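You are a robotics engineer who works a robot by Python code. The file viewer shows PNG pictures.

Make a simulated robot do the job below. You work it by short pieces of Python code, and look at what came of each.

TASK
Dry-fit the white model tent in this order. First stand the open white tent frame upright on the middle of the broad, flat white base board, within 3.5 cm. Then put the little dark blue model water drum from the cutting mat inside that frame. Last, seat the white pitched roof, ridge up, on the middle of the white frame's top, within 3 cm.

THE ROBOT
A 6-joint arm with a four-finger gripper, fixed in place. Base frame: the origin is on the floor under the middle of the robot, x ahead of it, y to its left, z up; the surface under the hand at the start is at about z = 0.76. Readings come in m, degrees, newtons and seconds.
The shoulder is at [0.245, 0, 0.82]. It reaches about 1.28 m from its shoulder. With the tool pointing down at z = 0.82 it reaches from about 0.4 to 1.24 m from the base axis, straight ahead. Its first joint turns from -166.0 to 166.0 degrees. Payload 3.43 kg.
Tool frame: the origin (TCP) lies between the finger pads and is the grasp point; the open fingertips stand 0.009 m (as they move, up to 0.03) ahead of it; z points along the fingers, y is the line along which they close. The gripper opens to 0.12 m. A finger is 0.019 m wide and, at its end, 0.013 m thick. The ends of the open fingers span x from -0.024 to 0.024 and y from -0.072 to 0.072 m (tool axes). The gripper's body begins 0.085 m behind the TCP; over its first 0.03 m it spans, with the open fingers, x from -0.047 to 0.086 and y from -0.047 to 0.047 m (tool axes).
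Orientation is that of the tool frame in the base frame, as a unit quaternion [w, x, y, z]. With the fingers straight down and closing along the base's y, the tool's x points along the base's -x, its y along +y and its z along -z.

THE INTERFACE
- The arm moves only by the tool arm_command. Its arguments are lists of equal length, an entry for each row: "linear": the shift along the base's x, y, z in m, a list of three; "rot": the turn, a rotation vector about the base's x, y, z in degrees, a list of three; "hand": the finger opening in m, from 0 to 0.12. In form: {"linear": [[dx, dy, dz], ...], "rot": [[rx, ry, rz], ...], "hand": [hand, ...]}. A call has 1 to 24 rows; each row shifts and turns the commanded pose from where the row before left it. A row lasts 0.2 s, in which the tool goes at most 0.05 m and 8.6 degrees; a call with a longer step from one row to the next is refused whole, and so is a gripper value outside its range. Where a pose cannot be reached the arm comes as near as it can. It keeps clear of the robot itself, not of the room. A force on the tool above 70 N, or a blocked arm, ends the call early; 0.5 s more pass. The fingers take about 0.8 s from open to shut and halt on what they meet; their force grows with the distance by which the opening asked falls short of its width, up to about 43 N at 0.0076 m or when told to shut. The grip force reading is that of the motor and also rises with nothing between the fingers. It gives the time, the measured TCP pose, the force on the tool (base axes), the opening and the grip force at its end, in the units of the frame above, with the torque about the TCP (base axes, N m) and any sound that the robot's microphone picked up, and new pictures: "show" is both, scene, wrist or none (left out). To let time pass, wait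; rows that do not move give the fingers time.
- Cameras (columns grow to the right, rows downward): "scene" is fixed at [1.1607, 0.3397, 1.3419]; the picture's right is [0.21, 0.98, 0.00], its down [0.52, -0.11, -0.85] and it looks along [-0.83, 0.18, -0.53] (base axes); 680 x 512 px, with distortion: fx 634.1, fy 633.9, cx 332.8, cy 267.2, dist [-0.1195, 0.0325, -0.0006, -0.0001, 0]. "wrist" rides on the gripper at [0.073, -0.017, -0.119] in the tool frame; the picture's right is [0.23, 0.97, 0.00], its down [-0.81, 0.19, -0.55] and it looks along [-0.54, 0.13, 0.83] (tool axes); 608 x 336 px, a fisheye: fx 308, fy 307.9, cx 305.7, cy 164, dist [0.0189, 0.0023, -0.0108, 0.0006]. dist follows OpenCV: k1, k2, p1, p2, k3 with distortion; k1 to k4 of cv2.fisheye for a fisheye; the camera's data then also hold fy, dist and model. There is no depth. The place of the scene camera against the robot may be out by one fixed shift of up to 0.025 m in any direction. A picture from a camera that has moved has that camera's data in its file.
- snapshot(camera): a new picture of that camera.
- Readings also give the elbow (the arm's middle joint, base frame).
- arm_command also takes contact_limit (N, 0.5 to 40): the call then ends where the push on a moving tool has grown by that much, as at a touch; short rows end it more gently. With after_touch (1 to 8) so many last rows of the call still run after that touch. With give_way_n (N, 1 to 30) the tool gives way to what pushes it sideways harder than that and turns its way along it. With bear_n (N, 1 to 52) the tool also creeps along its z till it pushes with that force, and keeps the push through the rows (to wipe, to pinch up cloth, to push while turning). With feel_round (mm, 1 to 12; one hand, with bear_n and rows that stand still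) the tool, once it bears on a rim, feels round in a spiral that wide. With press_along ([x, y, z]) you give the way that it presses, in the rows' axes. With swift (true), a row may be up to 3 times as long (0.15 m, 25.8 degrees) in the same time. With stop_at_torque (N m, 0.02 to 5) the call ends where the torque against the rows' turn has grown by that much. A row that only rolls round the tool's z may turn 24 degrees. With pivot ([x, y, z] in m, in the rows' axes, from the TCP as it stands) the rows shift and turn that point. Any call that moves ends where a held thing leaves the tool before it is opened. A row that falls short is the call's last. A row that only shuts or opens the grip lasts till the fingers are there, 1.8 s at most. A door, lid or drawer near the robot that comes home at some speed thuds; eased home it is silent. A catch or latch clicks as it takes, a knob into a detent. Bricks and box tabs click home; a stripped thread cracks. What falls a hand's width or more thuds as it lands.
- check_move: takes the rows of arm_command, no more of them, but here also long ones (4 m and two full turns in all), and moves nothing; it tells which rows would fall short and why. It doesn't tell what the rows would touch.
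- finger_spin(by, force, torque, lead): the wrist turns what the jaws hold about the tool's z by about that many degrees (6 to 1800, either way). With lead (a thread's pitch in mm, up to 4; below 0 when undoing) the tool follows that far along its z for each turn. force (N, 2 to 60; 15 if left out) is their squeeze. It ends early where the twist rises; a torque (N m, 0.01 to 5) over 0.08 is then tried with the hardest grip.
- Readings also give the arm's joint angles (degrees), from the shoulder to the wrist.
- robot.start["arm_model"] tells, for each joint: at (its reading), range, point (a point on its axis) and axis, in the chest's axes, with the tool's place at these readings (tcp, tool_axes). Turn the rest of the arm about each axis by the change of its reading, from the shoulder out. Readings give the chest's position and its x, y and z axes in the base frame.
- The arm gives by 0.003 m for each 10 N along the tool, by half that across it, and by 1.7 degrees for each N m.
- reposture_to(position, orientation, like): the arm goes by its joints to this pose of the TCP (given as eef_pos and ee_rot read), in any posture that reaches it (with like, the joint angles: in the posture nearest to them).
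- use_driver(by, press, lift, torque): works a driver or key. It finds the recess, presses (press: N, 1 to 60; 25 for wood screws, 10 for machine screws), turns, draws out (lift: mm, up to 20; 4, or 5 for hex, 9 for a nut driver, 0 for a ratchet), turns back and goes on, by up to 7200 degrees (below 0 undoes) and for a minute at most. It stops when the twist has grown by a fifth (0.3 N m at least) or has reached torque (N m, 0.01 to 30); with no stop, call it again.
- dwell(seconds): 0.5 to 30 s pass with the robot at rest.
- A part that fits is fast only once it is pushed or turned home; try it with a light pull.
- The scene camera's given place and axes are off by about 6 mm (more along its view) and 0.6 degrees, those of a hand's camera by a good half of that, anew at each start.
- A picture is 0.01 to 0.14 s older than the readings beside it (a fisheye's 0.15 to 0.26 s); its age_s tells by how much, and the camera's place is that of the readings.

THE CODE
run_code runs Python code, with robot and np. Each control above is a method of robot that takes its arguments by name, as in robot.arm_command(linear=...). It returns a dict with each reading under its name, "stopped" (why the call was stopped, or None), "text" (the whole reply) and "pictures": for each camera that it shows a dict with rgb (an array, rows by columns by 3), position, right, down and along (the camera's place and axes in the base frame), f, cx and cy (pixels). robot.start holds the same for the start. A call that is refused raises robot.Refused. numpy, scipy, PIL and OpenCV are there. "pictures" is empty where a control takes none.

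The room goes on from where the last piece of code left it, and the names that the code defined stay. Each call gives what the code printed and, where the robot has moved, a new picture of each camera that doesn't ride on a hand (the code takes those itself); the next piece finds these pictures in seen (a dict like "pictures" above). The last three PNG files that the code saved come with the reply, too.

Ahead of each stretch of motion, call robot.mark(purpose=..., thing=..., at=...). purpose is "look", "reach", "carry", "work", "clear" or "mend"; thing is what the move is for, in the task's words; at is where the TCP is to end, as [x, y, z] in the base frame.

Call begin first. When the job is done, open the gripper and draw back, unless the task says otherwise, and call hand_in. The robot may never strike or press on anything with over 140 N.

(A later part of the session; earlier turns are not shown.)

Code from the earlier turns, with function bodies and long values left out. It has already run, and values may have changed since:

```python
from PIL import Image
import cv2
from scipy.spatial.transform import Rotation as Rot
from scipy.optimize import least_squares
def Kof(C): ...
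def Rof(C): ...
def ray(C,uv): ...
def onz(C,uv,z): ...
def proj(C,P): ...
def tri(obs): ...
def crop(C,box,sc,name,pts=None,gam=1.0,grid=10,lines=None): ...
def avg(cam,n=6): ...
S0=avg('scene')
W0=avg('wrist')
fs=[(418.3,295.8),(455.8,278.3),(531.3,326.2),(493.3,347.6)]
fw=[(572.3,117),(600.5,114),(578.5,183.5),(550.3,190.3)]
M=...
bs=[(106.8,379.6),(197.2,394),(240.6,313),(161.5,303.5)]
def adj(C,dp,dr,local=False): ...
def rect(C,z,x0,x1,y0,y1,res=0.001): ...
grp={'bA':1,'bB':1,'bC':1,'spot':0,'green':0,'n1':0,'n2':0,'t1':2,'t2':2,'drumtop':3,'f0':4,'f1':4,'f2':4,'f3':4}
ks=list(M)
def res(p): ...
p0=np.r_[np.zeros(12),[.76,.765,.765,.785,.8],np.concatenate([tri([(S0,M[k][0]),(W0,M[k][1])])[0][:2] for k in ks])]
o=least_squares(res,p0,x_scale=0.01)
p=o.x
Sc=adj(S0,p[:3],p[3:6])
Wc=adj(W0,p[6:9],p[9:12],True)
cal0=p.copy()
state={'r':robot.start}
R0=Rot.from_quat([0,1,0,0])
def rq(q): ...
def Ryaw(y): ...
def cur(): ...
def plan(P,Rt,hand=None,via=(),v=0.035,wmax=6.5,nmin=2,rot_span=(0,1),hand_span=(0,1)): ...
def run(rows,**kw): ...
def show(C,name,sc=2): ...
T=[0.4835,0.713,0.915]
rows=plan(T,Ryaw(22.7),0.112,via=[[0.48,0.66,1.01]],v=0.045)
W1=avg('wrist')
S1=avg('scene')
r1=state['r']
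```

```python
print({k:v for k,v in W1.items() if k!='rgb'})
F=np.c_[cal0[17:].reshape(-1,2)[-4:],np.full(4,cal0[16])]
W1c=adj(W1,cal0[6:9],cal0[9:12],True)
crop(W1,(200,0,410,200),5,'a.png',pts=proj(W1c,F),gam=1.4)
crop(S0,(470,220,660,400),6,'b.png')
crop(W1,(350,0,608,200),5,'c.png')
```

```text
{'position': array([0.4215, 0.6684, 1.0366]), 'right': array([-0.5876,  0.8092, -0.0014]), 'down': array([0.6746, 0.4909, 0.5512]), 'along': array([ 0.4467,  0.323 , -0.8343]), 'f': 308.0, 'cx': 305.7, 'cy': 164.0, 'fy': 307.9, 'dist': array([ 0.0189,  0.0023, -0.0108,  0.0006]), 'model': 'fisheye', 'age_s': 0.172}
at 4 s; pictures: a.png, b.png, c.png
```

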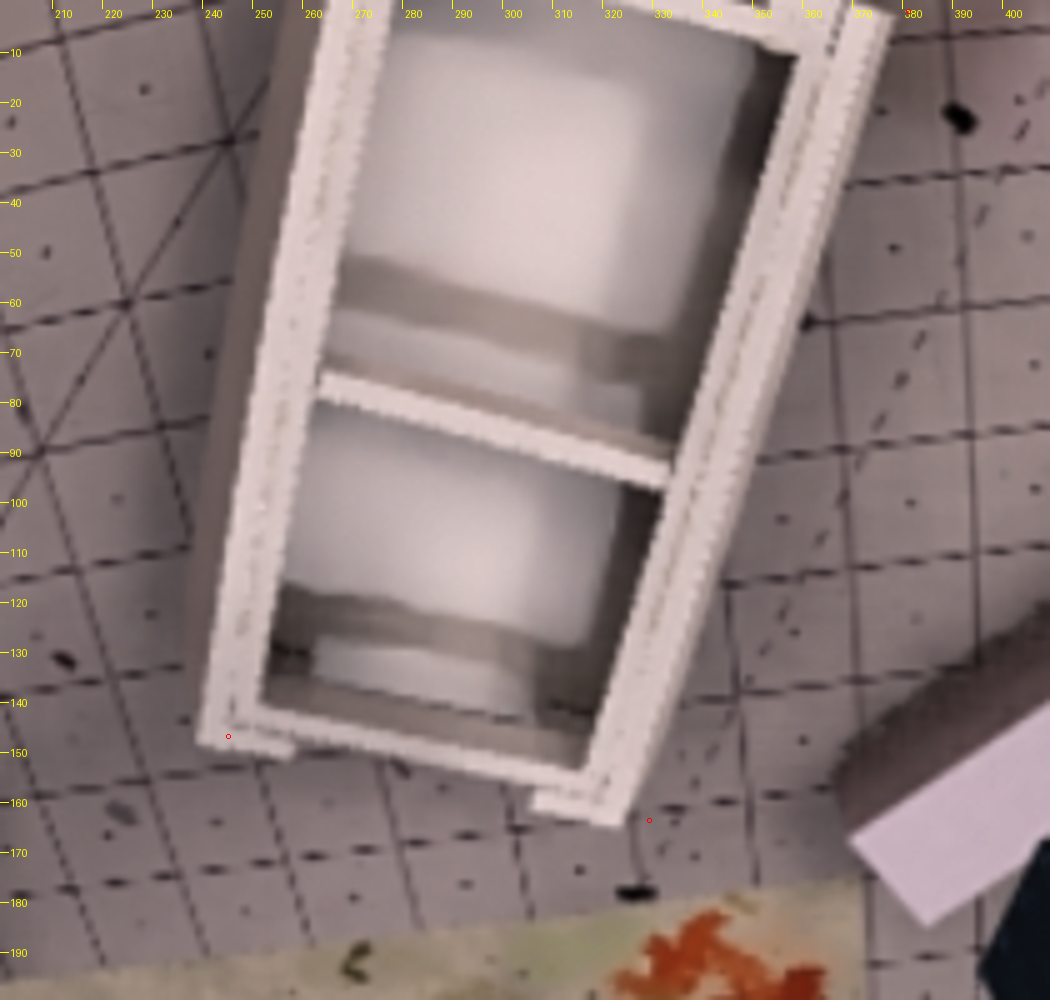

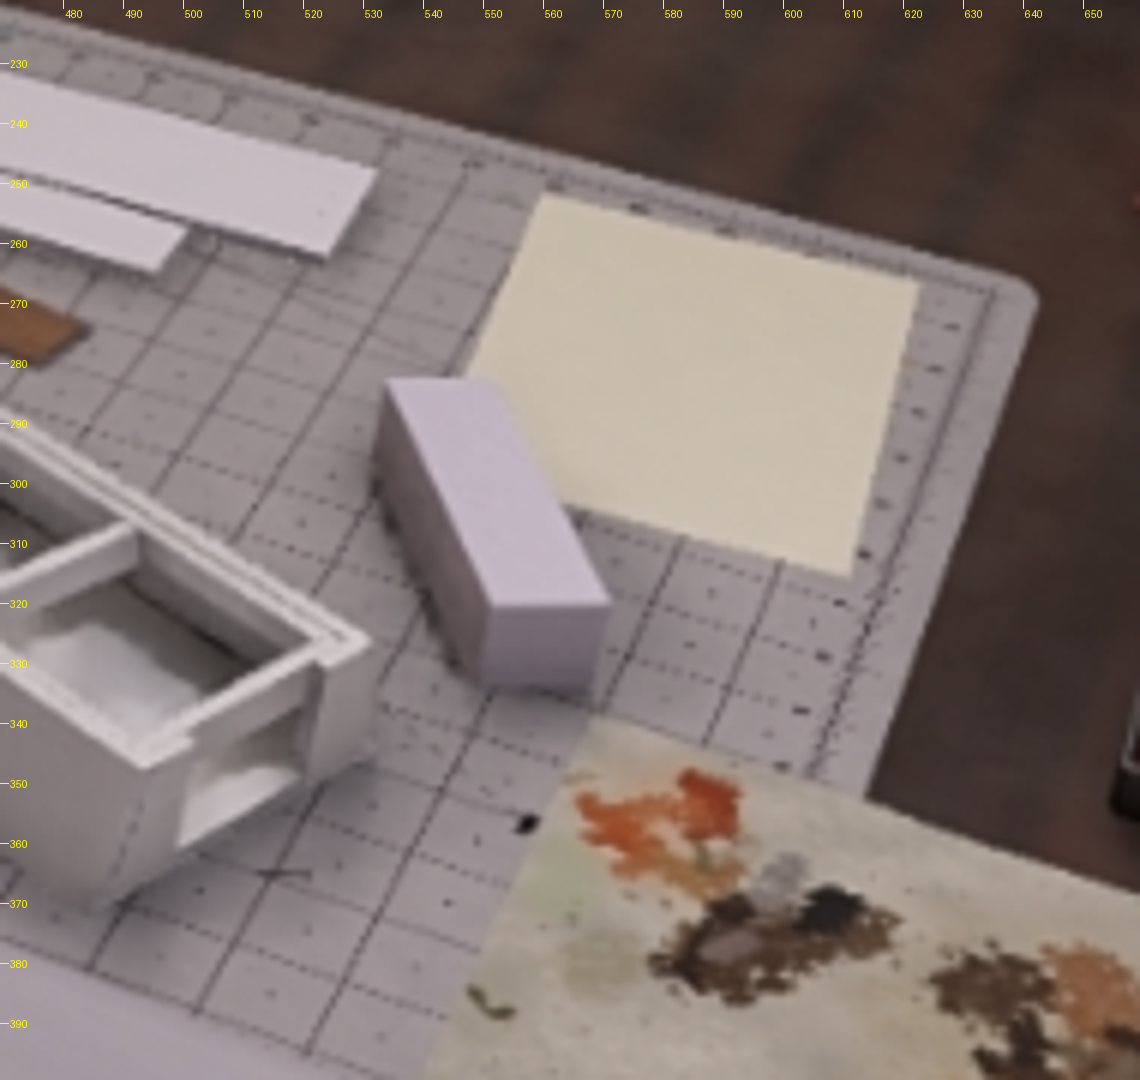

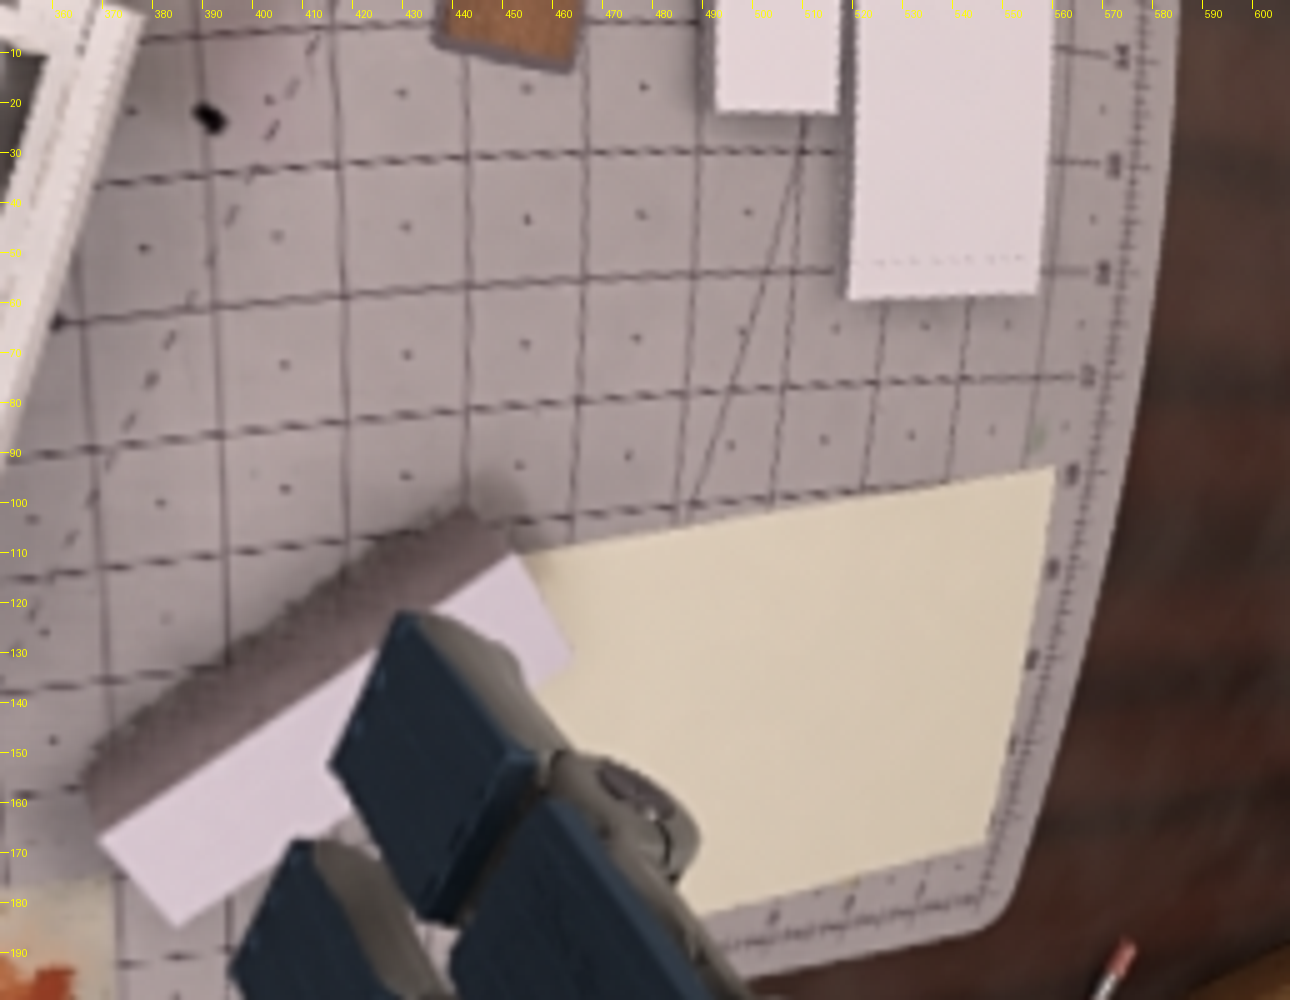

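```python
cams={'S0':S0,'W0':W0,'W1':W1}
OB={k:{'S0':M[k][0],'W0':M[k][1]} for k in M}
OB['f1']['W1']=(378.4,2.7);OB['f2']['W1']=(323.7,165.3);OB['f3']['W1']=(238.8,148.5)
OB['blk']={'S0':(557.3,356.7),'W0':(567.3,186.6),'W1':(326.7,178)};grp['blk']=0
OB['s2']={'S0':(451.5,349.8),'W0':(524.9,185.7),'W1':(212.4,131.6)};grp['s2']=0
OB['y1']={'S0':(560,251.3),'W1':(560.6,92.6)};grp['y1']=0
OB['y2']={'S0':(622.8,266.5),'W1':(546.6,167.8)};grp['y2']=0
OB['e1']={'S0':(533.7,282.6),'W1':(452,110)}
OB['e2']={'S0':(551.5,320.2),'W1':(369.3,167.6),'W0':(589.8,175.8)}
OB['e3']={'S0':(571.3,320),'W1':(385,185),'W0':(593.9,181)}
OB['p1']={'S0':(524,262),'W1':(519.2,59.5)}
OB['p2']={'S0':(532.4,248),'W1':(556.7,58)}
def cal(name_or_C,p=None):
    C=cams[name_or_C] if isinstance(name_or_C,str) else name_or_C
    p=CAL if p is None else p
    return adj(C,p[6:9],p[9:12],True) if C['model']=='fisheye' else adj(C,p[:3],p[3:6])
def BA(extra=None):
    ks=list(OB)
    def res(p):
        cc={n:cal(n,p) for n in cams};r=[p[:3]/0.015,p[3:6]/0.007,p[6:9]/0.0025,p[9:12]/0.004]
        for i,k in enumerate(ks):
            P=p[17+3*i:20+3*i]
            for n,uv in OB[k].items(): r.append((proj(cc[n],P)[0]-uv)/0.4)
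            if k in grp: r.append([(P[2]-p[12+grp[k]])/0.0003])
        r.append([(p[12]-0.76)/0.005])
        if extra: r.append(extra(p))
        return np.concatenate(r)
    p0=np.r_[cal0[:17],np.concatenate([tri([(cal(n,cal0),uv) for n,uv in OB[k].items()])[0] for k in ks])]
    o=least_squares(res,p0,x_scale=0.01,loss='soft_l1');p=o.x
    print(o.cost,p[:17],np.sqrt(np.diag(np.linalg.inv(o.jac.T@o.jac)))[:17],sep='\n')
    return p[:17],dict(zip(ks,p[17:].reshape(-1,3)))
CAL,PT=BA()
for k in PT: print(k,PT[k],[np.round(proj(cal(n),PT[k])[0]-uv,1) for n,uv in OB[k].items()])
crop(W1,(130,55,220,200),7,'a.png',gam=0.7)
crop(W1,(380,110,500,250),7,'b.png',gam=0.7)
crop(S1,(415,120,550,280),7,'c.png',gam=0.7)
```

```text
159.66594990361645
[-0.0028  0.0141 -0.0063 -0.0082 -0.0024 -0.0091  0.0008  0.0005  0.0009
 -0.0045 -0.003   0.002   0.7627  0.7676  0.7685  0.7878  0.7993]
[0.0048 0.0046 0.0035 0.0018 0.003  0.003  0.0024 0.0025 0.0025 0.0031
 0.0024 0.002  0.0028 0.0028 0.0028 0.0028 0.0027]
bA [0.4813 0.1945 0.7676] [array([-0.2,  0.1]), array([ 0.2, -0. ])]
bB [0.5349 0.3127 0.7675] [array([-0.2, -0.1]), array([0.2, 0.2])]
bC [0.372  0.3864 0.7676] [array([-0.1,  0.3]), array([ 0.2, -0.1])]
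drumtop [0.2914 0.5978 0.7878] [array([ 0. , -0.1]), array([-0.1, -0. ])]
spot [0.3029 0.5619 0.7627] [array([0.1, 0.1]), array([-0. , -0.1])]
green [0.3279 0.5878 0.7628] [array([0.2, 0.1]), array([-0.1, -0.2])]
t1 [0.3502 0.4507 0.7685] [array([-0.1,  0.4]), array([ 0.3, -0.1])]
t2 [0.3214 0.5186 0.7684] [array([ 0. , -0.2]), array([-0.1,  0.1])]
n1 [0.4553 0.1887 0.7626] [array([ 0.1, -0.3]), array([-0.1,  0.1])]
n2 [0.4374 0.2066 0.7627] [array([ 0.1, -0.1]), array([-0.2,  0. ])]
f0 [0.4336 0.646  0.7993] [array([-0.,  0.]), array([0., 0.])]
f1 [0.402  0.7207 0.7992] [array([ 1.2, -0.3]), array([ 0.8, -0.6]), array([-0.4,  0. ])]
f2 [0.5416 0.7757 0.7993] [array([ 0.3, -0.2]), array([-0.5,  0. ]), array([-0. , -0.2])]
f3 [0.5721 0.7025 0.7993] [array([-0.3,  0.1]), array([-0.4,  0.3]), array([0.3, 0. ])]
blk [0.5722 0.8058 0.7625] [array([-0.5, -0.2]), array([-0.1,  0.2]), array([0.1, 0.4])]
s2 [0.5935 0.674  0.7629] [array([24.9, 32.5]), array([ 0.3, -0.4]), array([-0.2, -0.5])]
y1 [0.3138 0.9588 0.7627] [array([-0.3,  0.3]), array([0.2, 0.2])]
y2 [0.3853 1.0419 0.7626] [array([-0.1, -0.1]), array([0. , 0.1])]
e1 [0.4272 0.8414 0.7876] [array([-0.2,  0.1]), array([0.1, 0.1])]
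e2 [0.523  0.8195 0.7878] [array([-0.1, -0. ]), array([ 0.2, -0.1]), array([-0.3,  0.4])]
e3 [0.5296 0.8482 0.7876] [array([-0.1,  0. ]), array([0.1, 0.1]), array([-0.2, -0. ])]
p1 [0.3371 0.8749 0.767 ] [array([ 0., -0.]), array([-0., -0.])]
p2 [0.2971 0.9128 0.7672] [array([ 0.2, -0.2]), array([-0.1, -0.1])]
at 4 s; pictures: a.png, b.png, c.png
```

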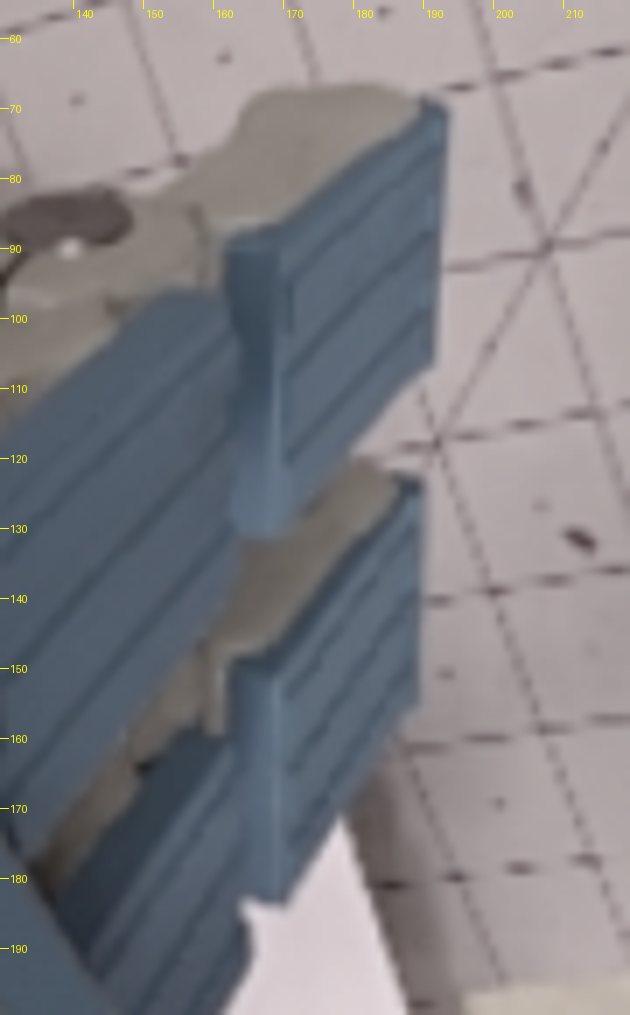

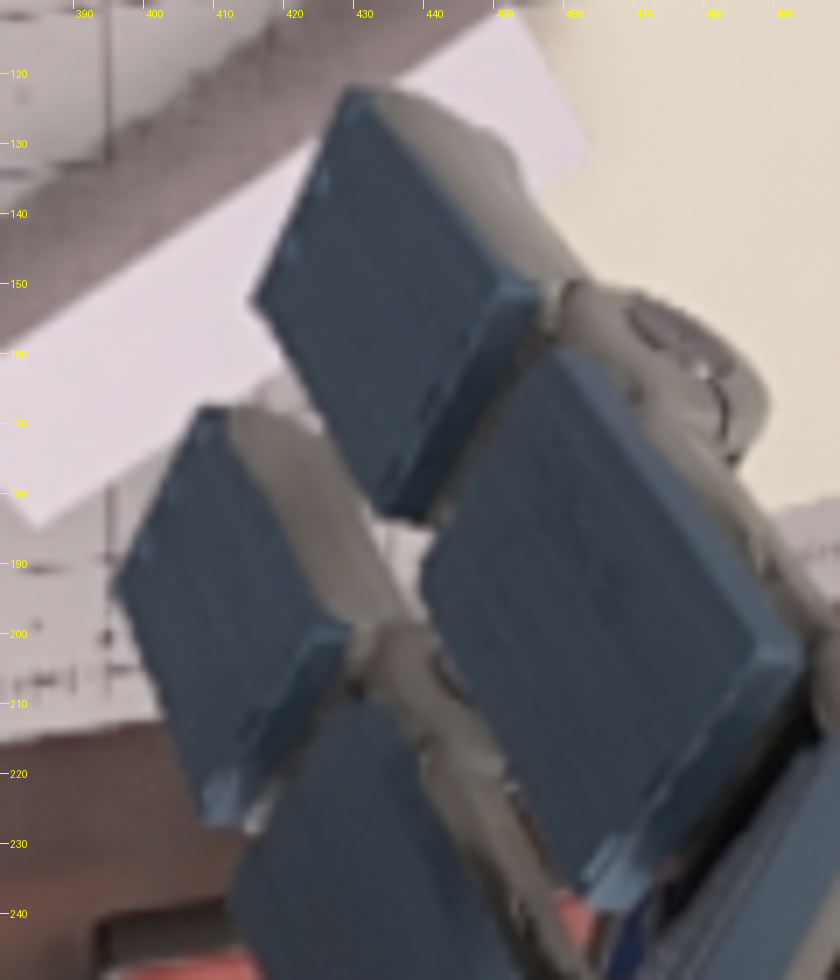

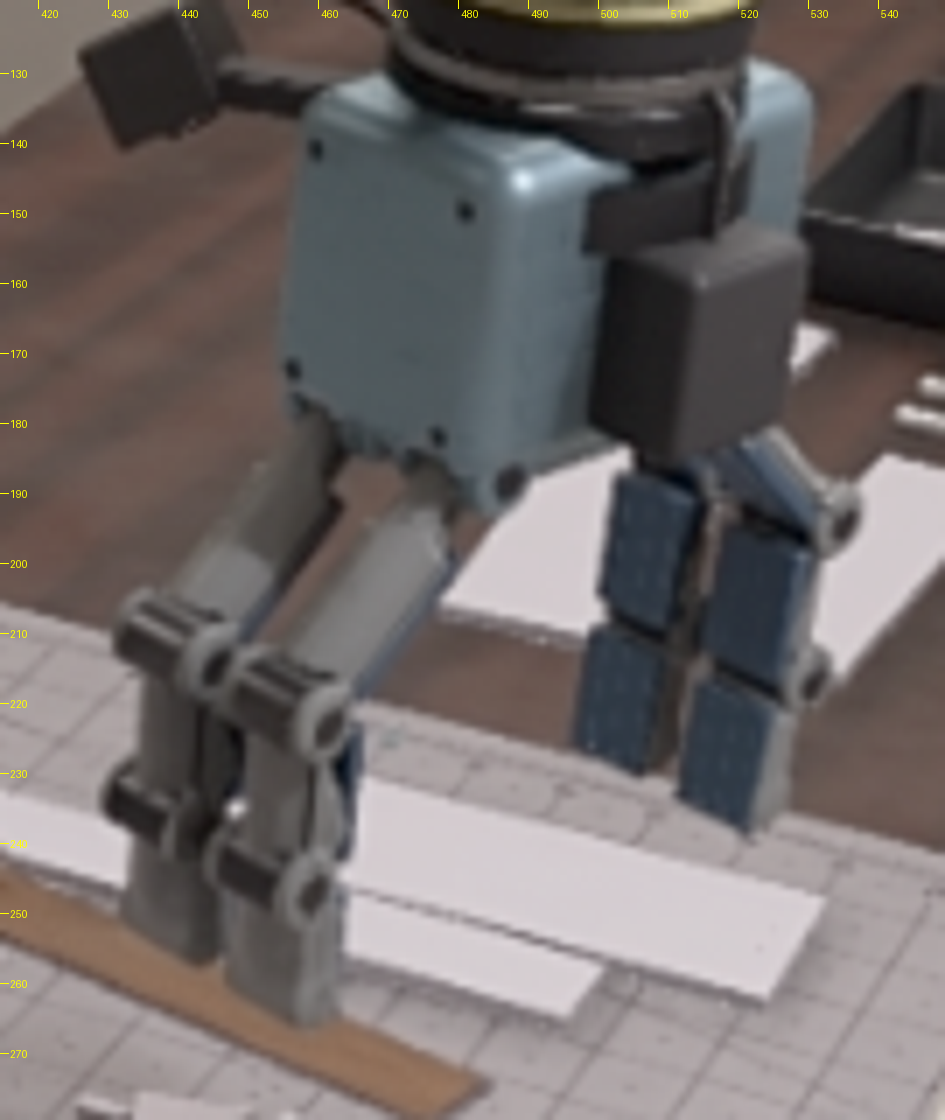

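```python
OB['s2'].pop('S0')
def tool2w(r,P): return np.array(r['eef_pos'])+rq(r['ee_rot']).apply(np.array(P,float))
def w2tool(r,P): return rq(r['ee_rot']).inv().apply(np.array(P,float)-np.array(r['eef_pos']))
def toolplane(C,r,uv,ax,val):
    o=w2tool(r,C['position']);d=rq(r['ee_rot']).inv().apply(ray(C,uv))
    return o+d*((val-o[ax])/d[:,ax])[:,None]
Lp=[(193.7,70.3),(191.7,106.5),(190.3,123.5),(189.3,155.3)];Rp=[(428.7,122),(415,152),(408,168),(395,193.3)];Sp=[(496.5,226.3),(506.5,230.5),(511.2,233.5),(522,239.5)]
CAL,PT=BA()
g=r1['finger_gap']/2
print(toolplane(cal(W1),r1,Lp,1,-g),toolplane(cal(W1),r1,Rp,1,g),toolplane(cal(S1),r1,Sp,1,g),sep='\n')
xs=[.0236,.0055,-.0052,-.0236]
def ex(p):
    best=None
    def f(zt):
        A=tool2w(r1,[[x,-g,zt] for x in xs]);B=tool2w(r1,[[x,g,zt] for x in xs])
        return np.r_[(proj(cal(W1,p),A)-Lp).ravel()/1.2,(proj(cal(W1,p),B)-Rp).ravel()/1.2,(proj(cal(S1,p),B)-Sp).ravel()/0.8,(zt-0.012)/0.002]
    a=f(0.012);b=(f(0.013)-a);t=-a@b/(b@b);state['zt']=0.012+0.001*t
    return a+t*b
CAL,PT=BA(ex);print(ex(CAL),state['zt'])
F=np.array([PT['f%d'%i] for i in range(4)]);print(F,F.mean(0))
d=(F[3]+F[2]-F[0]-F[1])/2;print(np.linalg.norm(d),np.degrees(np.arctan2(d[1],d[0])),np.linalg.norm(F[2]-F[3]))
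inner=onz(cal(W1),[(262.5,79),(332.5,97.5),(317,153.5),(252,140),(263.5,73),(334.5,92),(359,11)],F[0,2])
print(Rot.from_euler('z',-np.arctan2(d[1],d[0])).apply(inner-F.mean(0)))
B=onz(cal(S0),bs,CAL[13]);print(B,B.mean(0));d=B[0]+B[1]-B[2]-B[3];print(np.degrees(np.arctan2(d[1],d[0])));print(PT['drumtop'])
```

```text
15.544143500540539
[-0.0051  0.0122 -0.0046 -0.0066 -0.0053 -0.0103  0.0006  0.0005  0.001
 -0.0057 -0.0024  0.0016  0.7629  0.7682  0.7686  0.7879  0.7999]
[0.0047 0.0044 0.0034 0.0017 0.003  0.0029 0.0024 0.0025 0.0025 0.0031
 0.0023 0.0019 0.0028 0.0028 0.0028 0.0028 0.0027]
[[ 0.0262 -0.0568  0.0105]
 [ 0.0077 -0.0568  0.0113]
 [-0.0012 -0.0568  0.0104]
 [-0.02   -0.0568  0.0104]]
[[ 0.0259  0.0568  0.0114]
 [ 0.0081  0.0568  0.0114]
 [-0.0018  0.0568  0.0108]
 [-0.0199  0.0568  0.0113]]
[[ 0.025   0.0568  0.0115]
 [ 0.0065  0.0568  0.01  ]
 [-0.0023  0.0568  0.0109]
 [-0.0219  0.0568  0.0114]]
20.02381413977229
[-0.0023  0.0117 -0.0042 -0.0057 -0.0061 -0.0108 -0.0001  0.0025  0.0029
 -0.005  -0.0014  0.0016  0.762   0.7673  0.7678  0.7871  0.7992]
[0.0018 0.0023 0.0027 0.0016 0.0028 0.0021 0.0004 0.0011 0.0015 0.0029
 0.0014 0.001  0.0018 0.0019 0.002  0.002  0.0018]
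[ 0.5086 -0.5959  0.0139 -0.8476  0.3467  1.3027  0.3563  0.4092  0.2042
 -0.39    0.0457 -0.0699 -0.7171  0.4402 -0.6626  1.1622 -0.5932 -0.4554
 -1.0566  0.5606  0.3263  0.5939 -0.4395 -0.2588 -0.0603] 0.011879494844703093
[[0.4361 0.6464 0.7992]
 [0.4046 0.7218 0.7991]
 [0.5439 0.7768 0.7993]
 [0.5743 0.7036 0.7993]] [0.4897 0.7121 0.7992]
0.14959822977804257 22.01687027921599 0.0792672000718425
[[ 0.0062 -0.0299 -0.    ]
 [ 0.0085  0.0289 -0.    ]
 [ 0.0638  0.0304 -0.    ]
 [ 0.0639 -0.0291 -0.    ]
 [ 0.0011 -0.03   -0.    ]
 [ 0.0034  0.0291 -0.    ]
 [-0.0648  0.029  -0.    ]]
[[0.4841 0.1951 0.7673]
 [0.5378 0.3131 0.7673]
 [0.3745 0.387  0.7673]
 [0.3217 0.2687 0.7673]] [0.4295 0.291  0.7673]
-24.361212273827487
[0.2938 0.5985 0.7871]
at 4 s; pictures: none, as the robot has not moved
```

```python
T=[0.4897,0.712,0.798]
robot.mark(purpose='reach',thing='white tent frame',at=T)
rows=plan(T,Ryaw(22.0),0.100,via=[[0.4897,0.712,0.87]],v=0.025)
run(rows)
run(dict(linear=[[0,0,0]]*3,rot=[[0,0,0]]*3,hand=[0.084,0.0755,0.0755]))
W2=avg('wrist');S2=avg('scene');r2=state['r'];show(W2,'w.png');crop(S2,(390,230,560,390),6,'a.png')
```

```text
time: 5.9
eef_pos: [0.4893, 0.7094, 0.8057]
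ee_rot: [0.003, -0.192, 0.981, -0.016]
wrist_force: [1.4, -5.4, 16.1]
ft_torque: [-0.63, -0.22, 0.03]
finger_gap: 0.1033
grip_force: 9.7
joint angles: [-72.4, 30.8, 0.0, 116.0, -1.8, 91.2, 50.3]
elbow: [0.3217, 0.2438, 1.2492]
joints allow a turn about the tool's z of: [120.0, -220.0]
chest position: [0.2563, 0.0007, 0.8158]
chest axes: [[0.9999, -0.0002, -0.013], [0.0002, 1.0, 0.0005], [0.013, -0.0005, 0.9999]]
time: 8.1
eef_pos: [0.4878, 0.7113, 0.801]
ee_rot: [0.001, -0.193, 0.981, 0.0]
wrist_force: [-0.8, -0.5, 3.7]
mean force: [0.36, -0.82, 6.05]
ft_torque: [-0.07, -0.06, 0.02]
finger_gap: 0.0771
grip_force: 1.1
joint angles: [-72.2, 30.4, 0.0, 116.8, -0.9, 89.6, 50.0]
elbow: [0.3215, 0.2391, 1.253]
joints allow a turn about the tool's z of: [120.0, -220.0]
chest position: [0.2564, 0.001, 0.8158]
chest axes: [[0.9999, -0.0002, -0.0132], [0.0002, 1.0, 0.0], [0.0132, 0.0, 0.9999]]
at 8 s; pictures: scene, w.png, a.png
```

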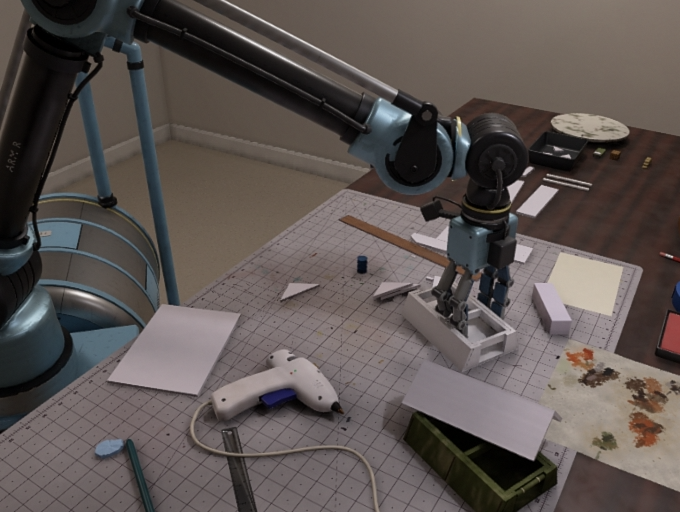

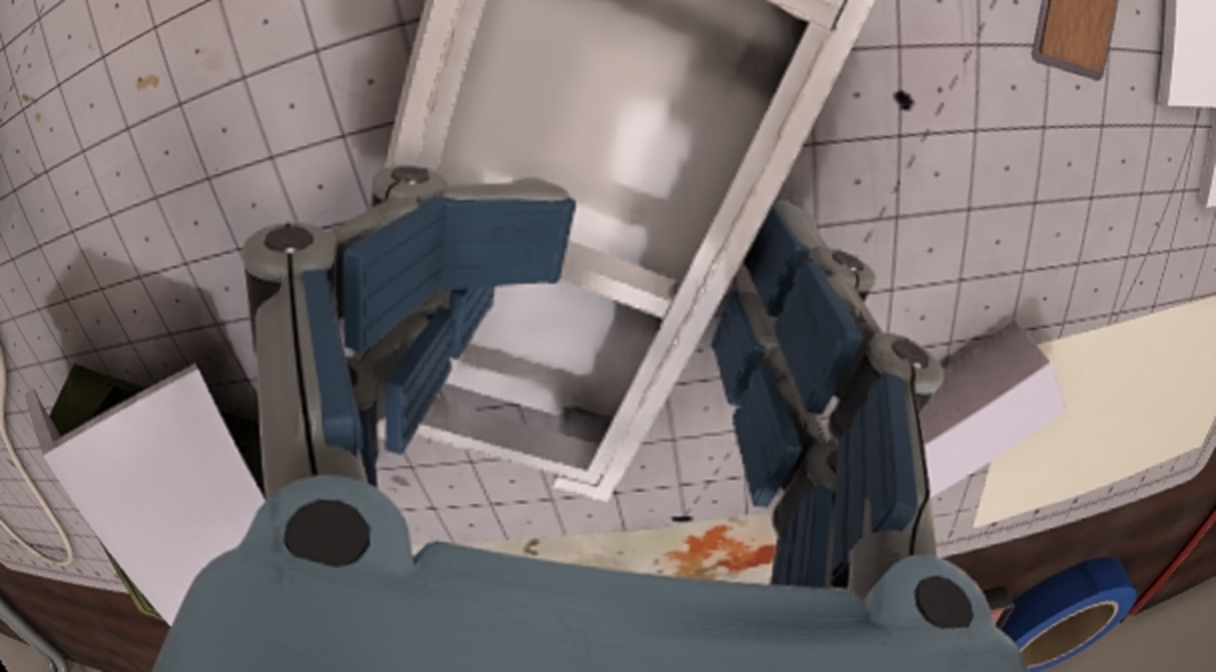

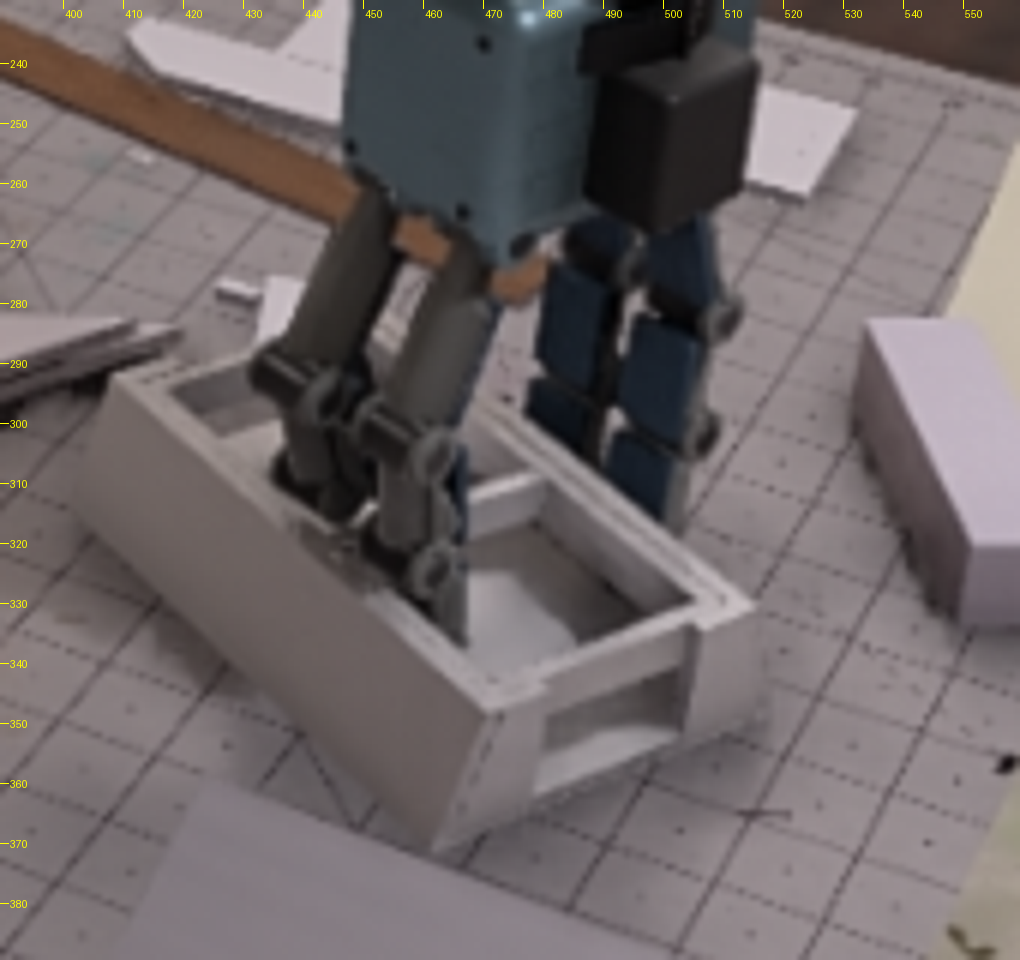

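```python
crop(S2,(385,265,530,385),9,'a.png',gam=0.8)
crop(W2,(150,0,450,270),4,'b.png',gam=0.8)
print(tri([(cal(S2),(515.3,330.5)),(cal(W2),(304,250))]))
print(onz(cal(S2),[(407.5,292),(470.5,348),(515.3,330.5)],0.7992))
print(onz(cal(S2),[(461.5,371.5),(401,314)],0.762))
```

```text
(array([0.5474, 0.75  , 0.7997]), [array([ 0.5, -0.4]), array([-1. , -1.1])])
[[0.4231 0.634  0.7992]
 [0.5674 0.6735 0.7992]
 [0.5474 0.7493 0.7992]]
[[0.57   0.664  0.762 ]
 [0.4261 0.6249 0.762 ]]
at 8 s; pictures: a.png, b.png
```

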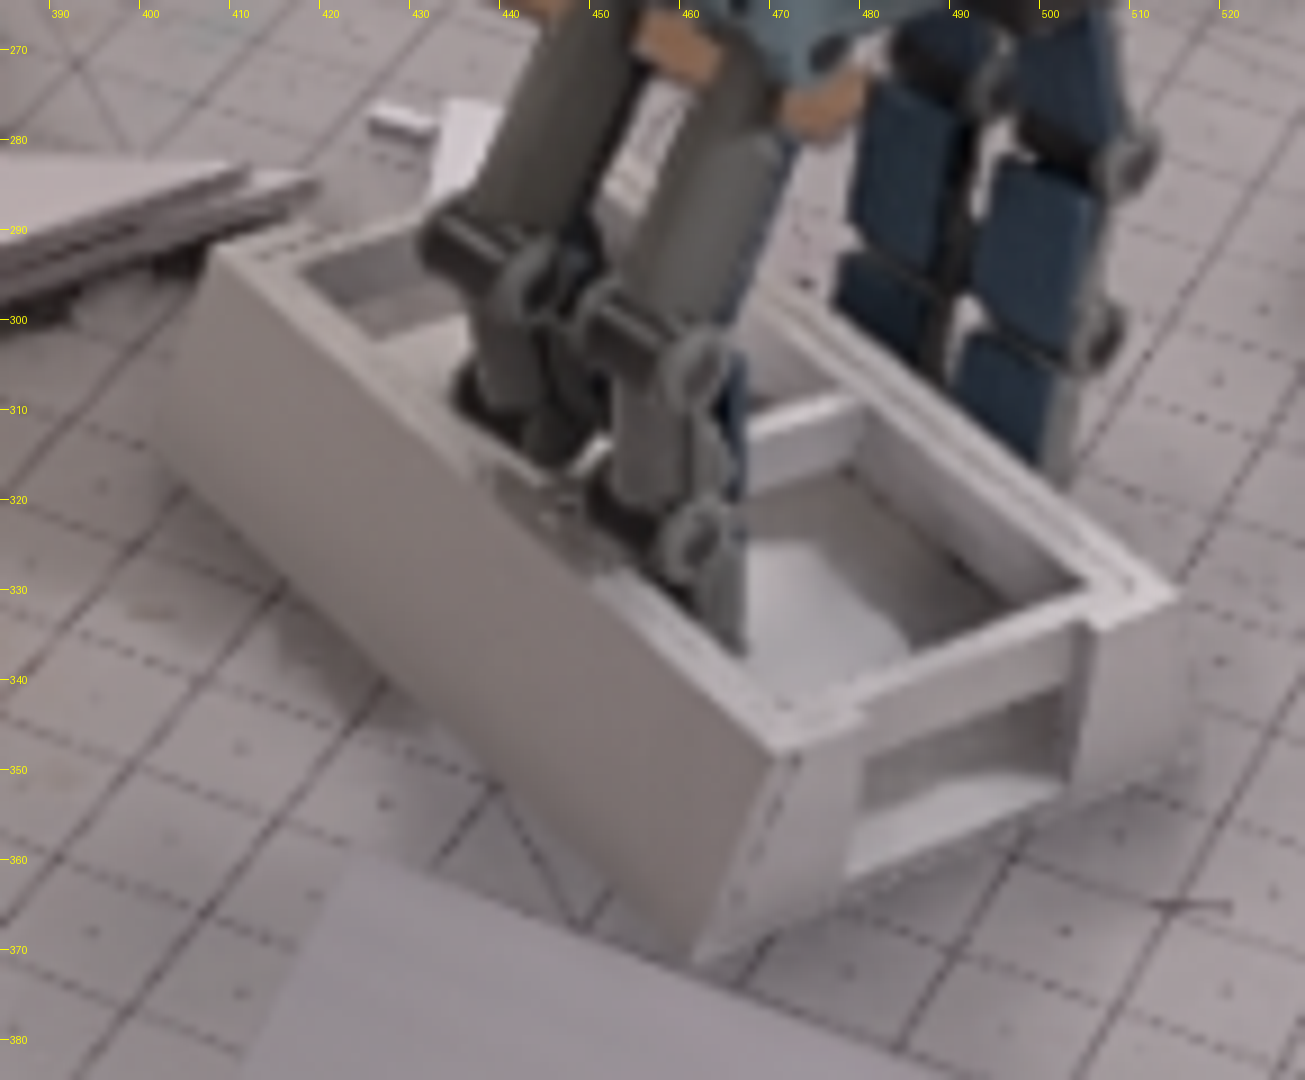

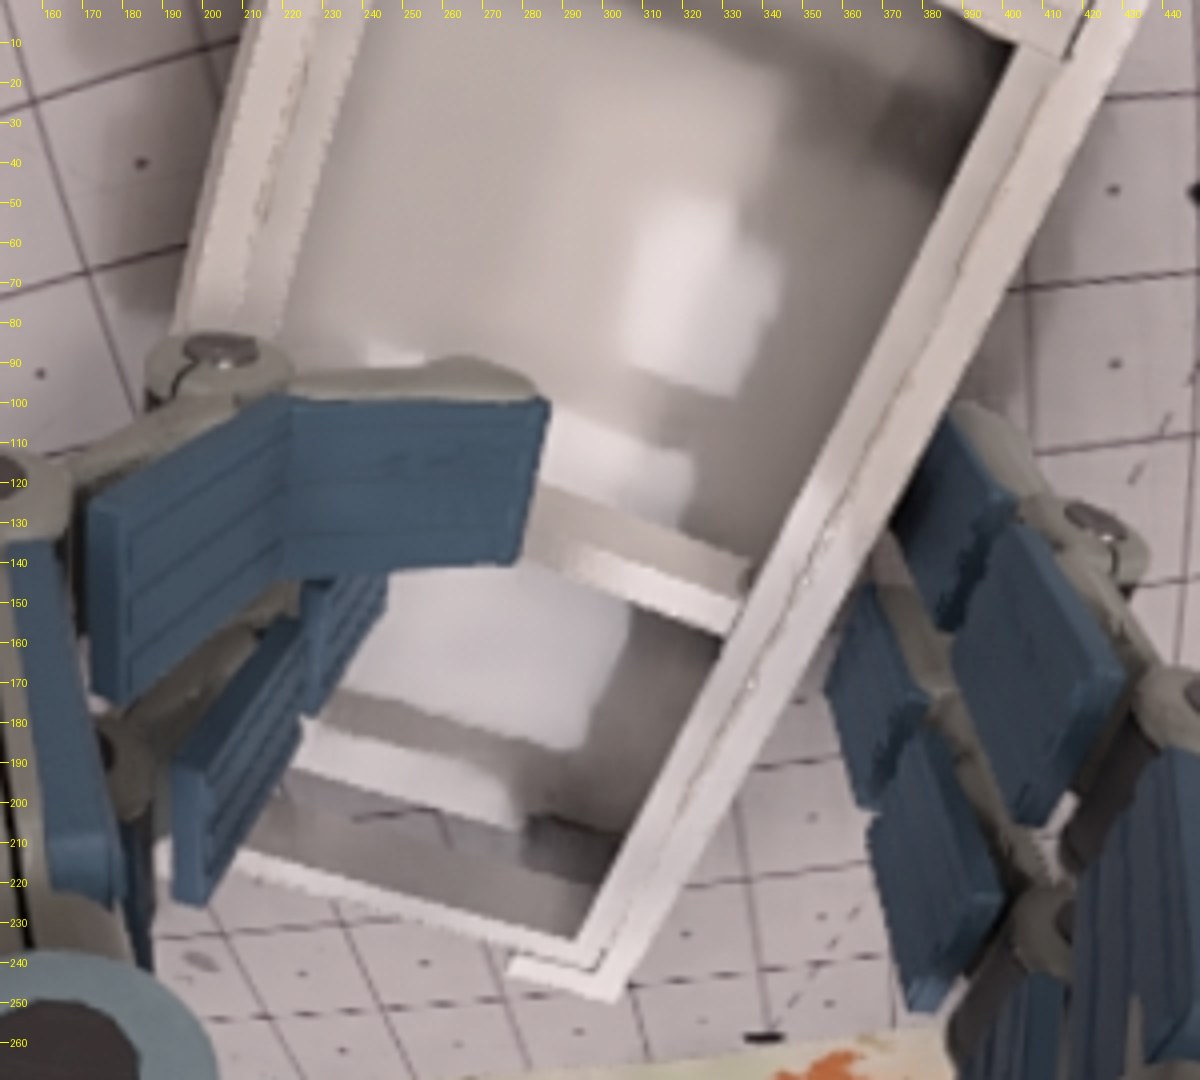

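```python
def loc(P,c,yaw): return Rot.from_euler('z',-yaw,degrees=True).apply(np.array(P)-np.r_[c[:2],0])
Fc=F.mean(0)
print(loc(onz(cal(S0),[(486,371),(533,346),(410,317)],0.762),Fc,22))
print(loc(onz(cal(W0),[(557,107),(537,181),(588,105)],0.762),Fc,22))
print(loc(onz(cal(W1),[(236.5,130),(256,0),(337,140),(362,58)],0.762),Fc,22))
def stretch(C,lo,hi):
    return np.clip((C['rgb'].astype(float)-lo)/(hi-lo)*255,0,255).astype(np.uint8)
crop(stretch(S0,80,190),(400,265,550,385),8,'a.png')
crop(stretch(W1,80,240),(200,0,410,200),5,'b.png')
crop(stretch(W0,70,220),(520,90,608,200),9,'c.png')
```

```text
[[ 0.0754 -0.0469  0.762 ]
 [ 0.0781  0.0473  0.762 ]
 [-0.078  -0.0509  0.762 ]]
[[-0.0746 -0.0454  0.762 ]
 [ 0.0802 -0.0452  0.762 ]
 [-0.0738  0.0408  0.762 ]]
[[ 0.0781 -0.0489  0.762 ]
 [-0.0512 -0.052   0.762 ]
 [ 0.0652  0.0531  0.762 ]
 [-0.0226  0.051   0.762 ]]
at 8 s; pictures: a.png, b.png, c.png
```

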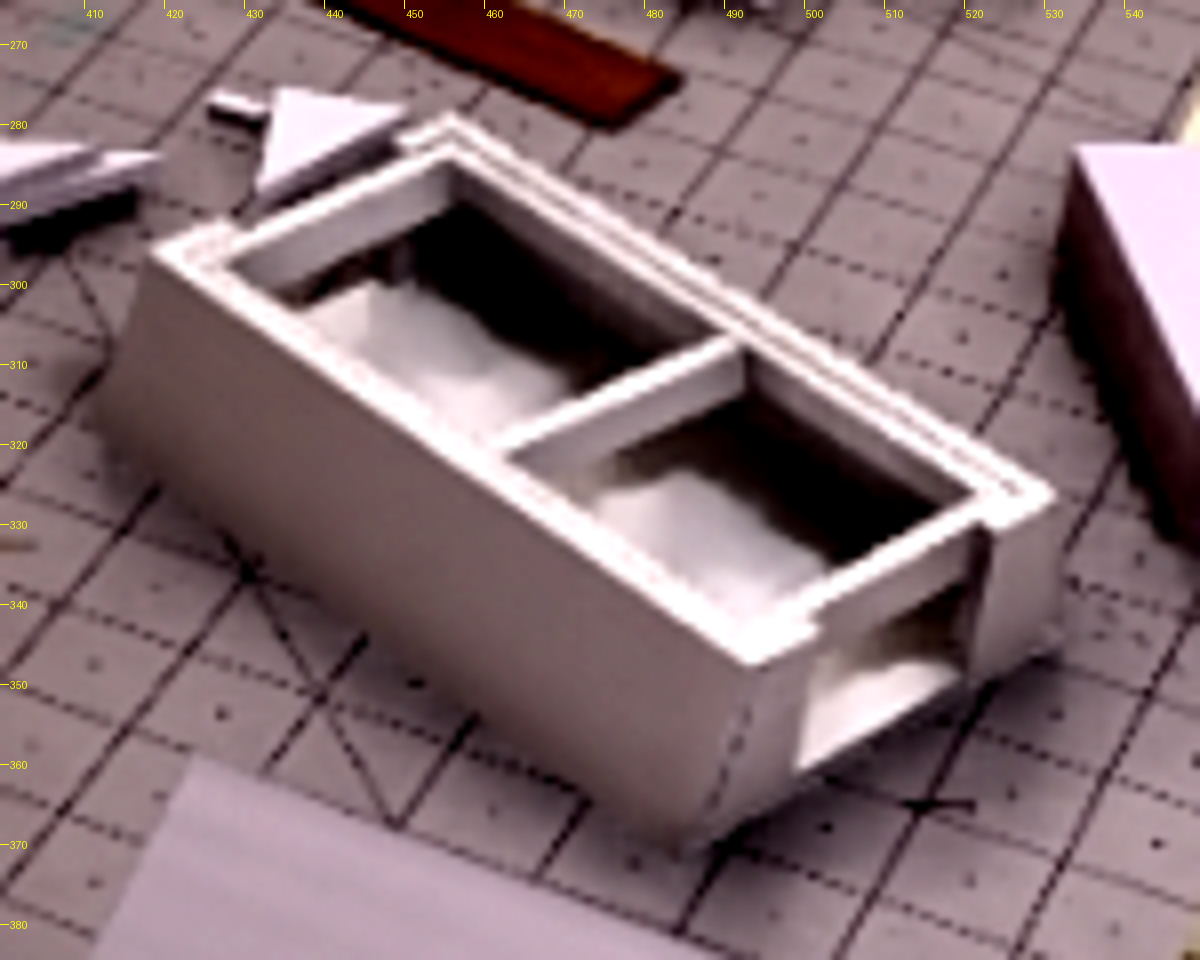

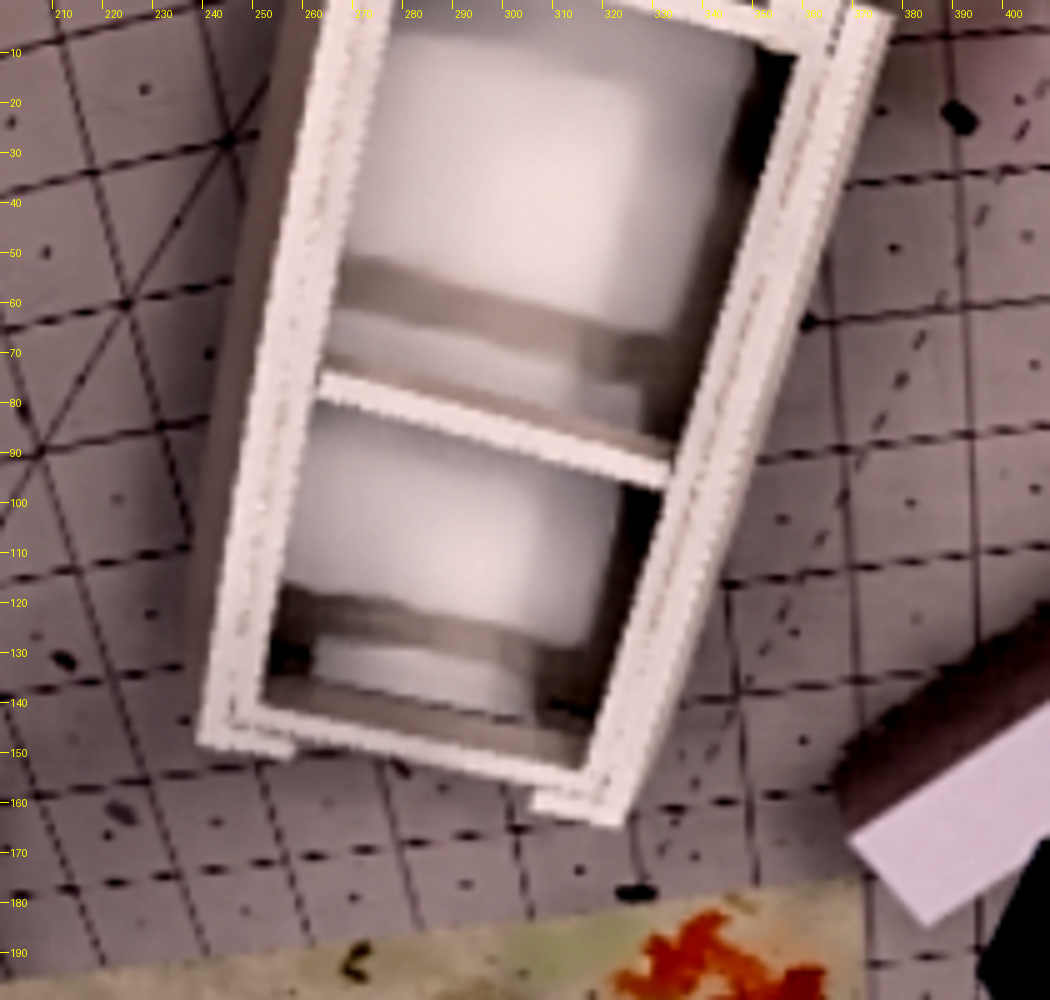

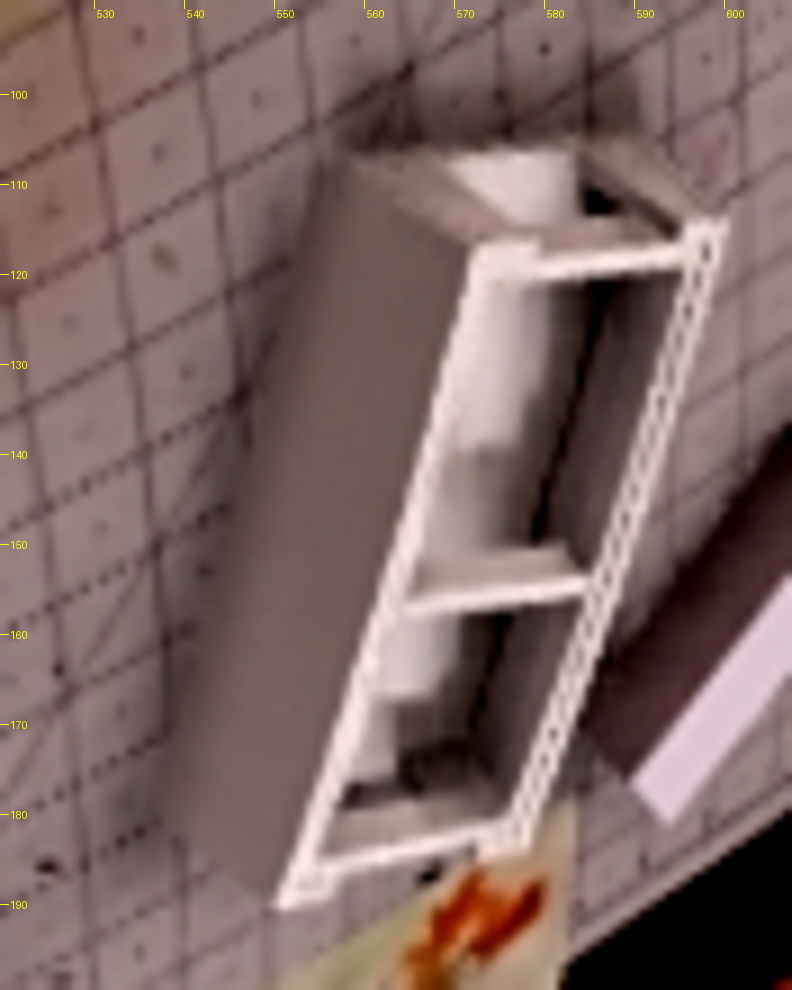

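```python
robot.mark(purpose='mend',thing='white tent frame',at=[0.4852,0.6917,0.85])
rows=dict(linear=[[-0.0005,0.0015,0.005],[-0.0005,0.0015,0.009],[0,0,0.011],[0,0,0.011],[0,-0.003,0.009],[-0.001,-0.008,0.004],[-0.001,-0.008,0.002],[0,-0.0035,0]],
 rot=[[0,0,0]]*4+[[0,0,-1],[0,0,-2.3],[0,0,-2.3],[0,0,-1.2]],hand=[0.0755]*5+[0.12]*3)
run(rows)
W3=avg('wrist');S3=avg('scene');r3=state['r'];show(W3,'w.png');crop(S3,(385,245,535,385),8,'a.png',gam=0.9)
```

```text
time: 10.3
eef_pos: [0.4864, 0.692, 0.8494]
ee_rot: [0.002, -0.13, 0.992, -0.002]
wrist_force: [-0.7, 0.2, 0.6]
ft_torque: [-0.02, -0.02, 0.01]
finger_gap: 0.1198
grip_force: 0.0
joint angles: [-72.0, 26.2, 0.0, 112.3, -1.0, 89.8, 56.9]
elbow: [0.3133, 0.2115, 1.2697]
joints allow a turn about the tool's z of: [110.0, -220.0]
chest position: [0.2565, 0.0011, 0.8158]
chest axes: [[0.9999, -0.0002, -0.0133], [0.0002, 1.0, -0.0001], [0.0133, 0.0001, 0.9999]]
at 10 s; pictures: scene, w.png, a.png
```

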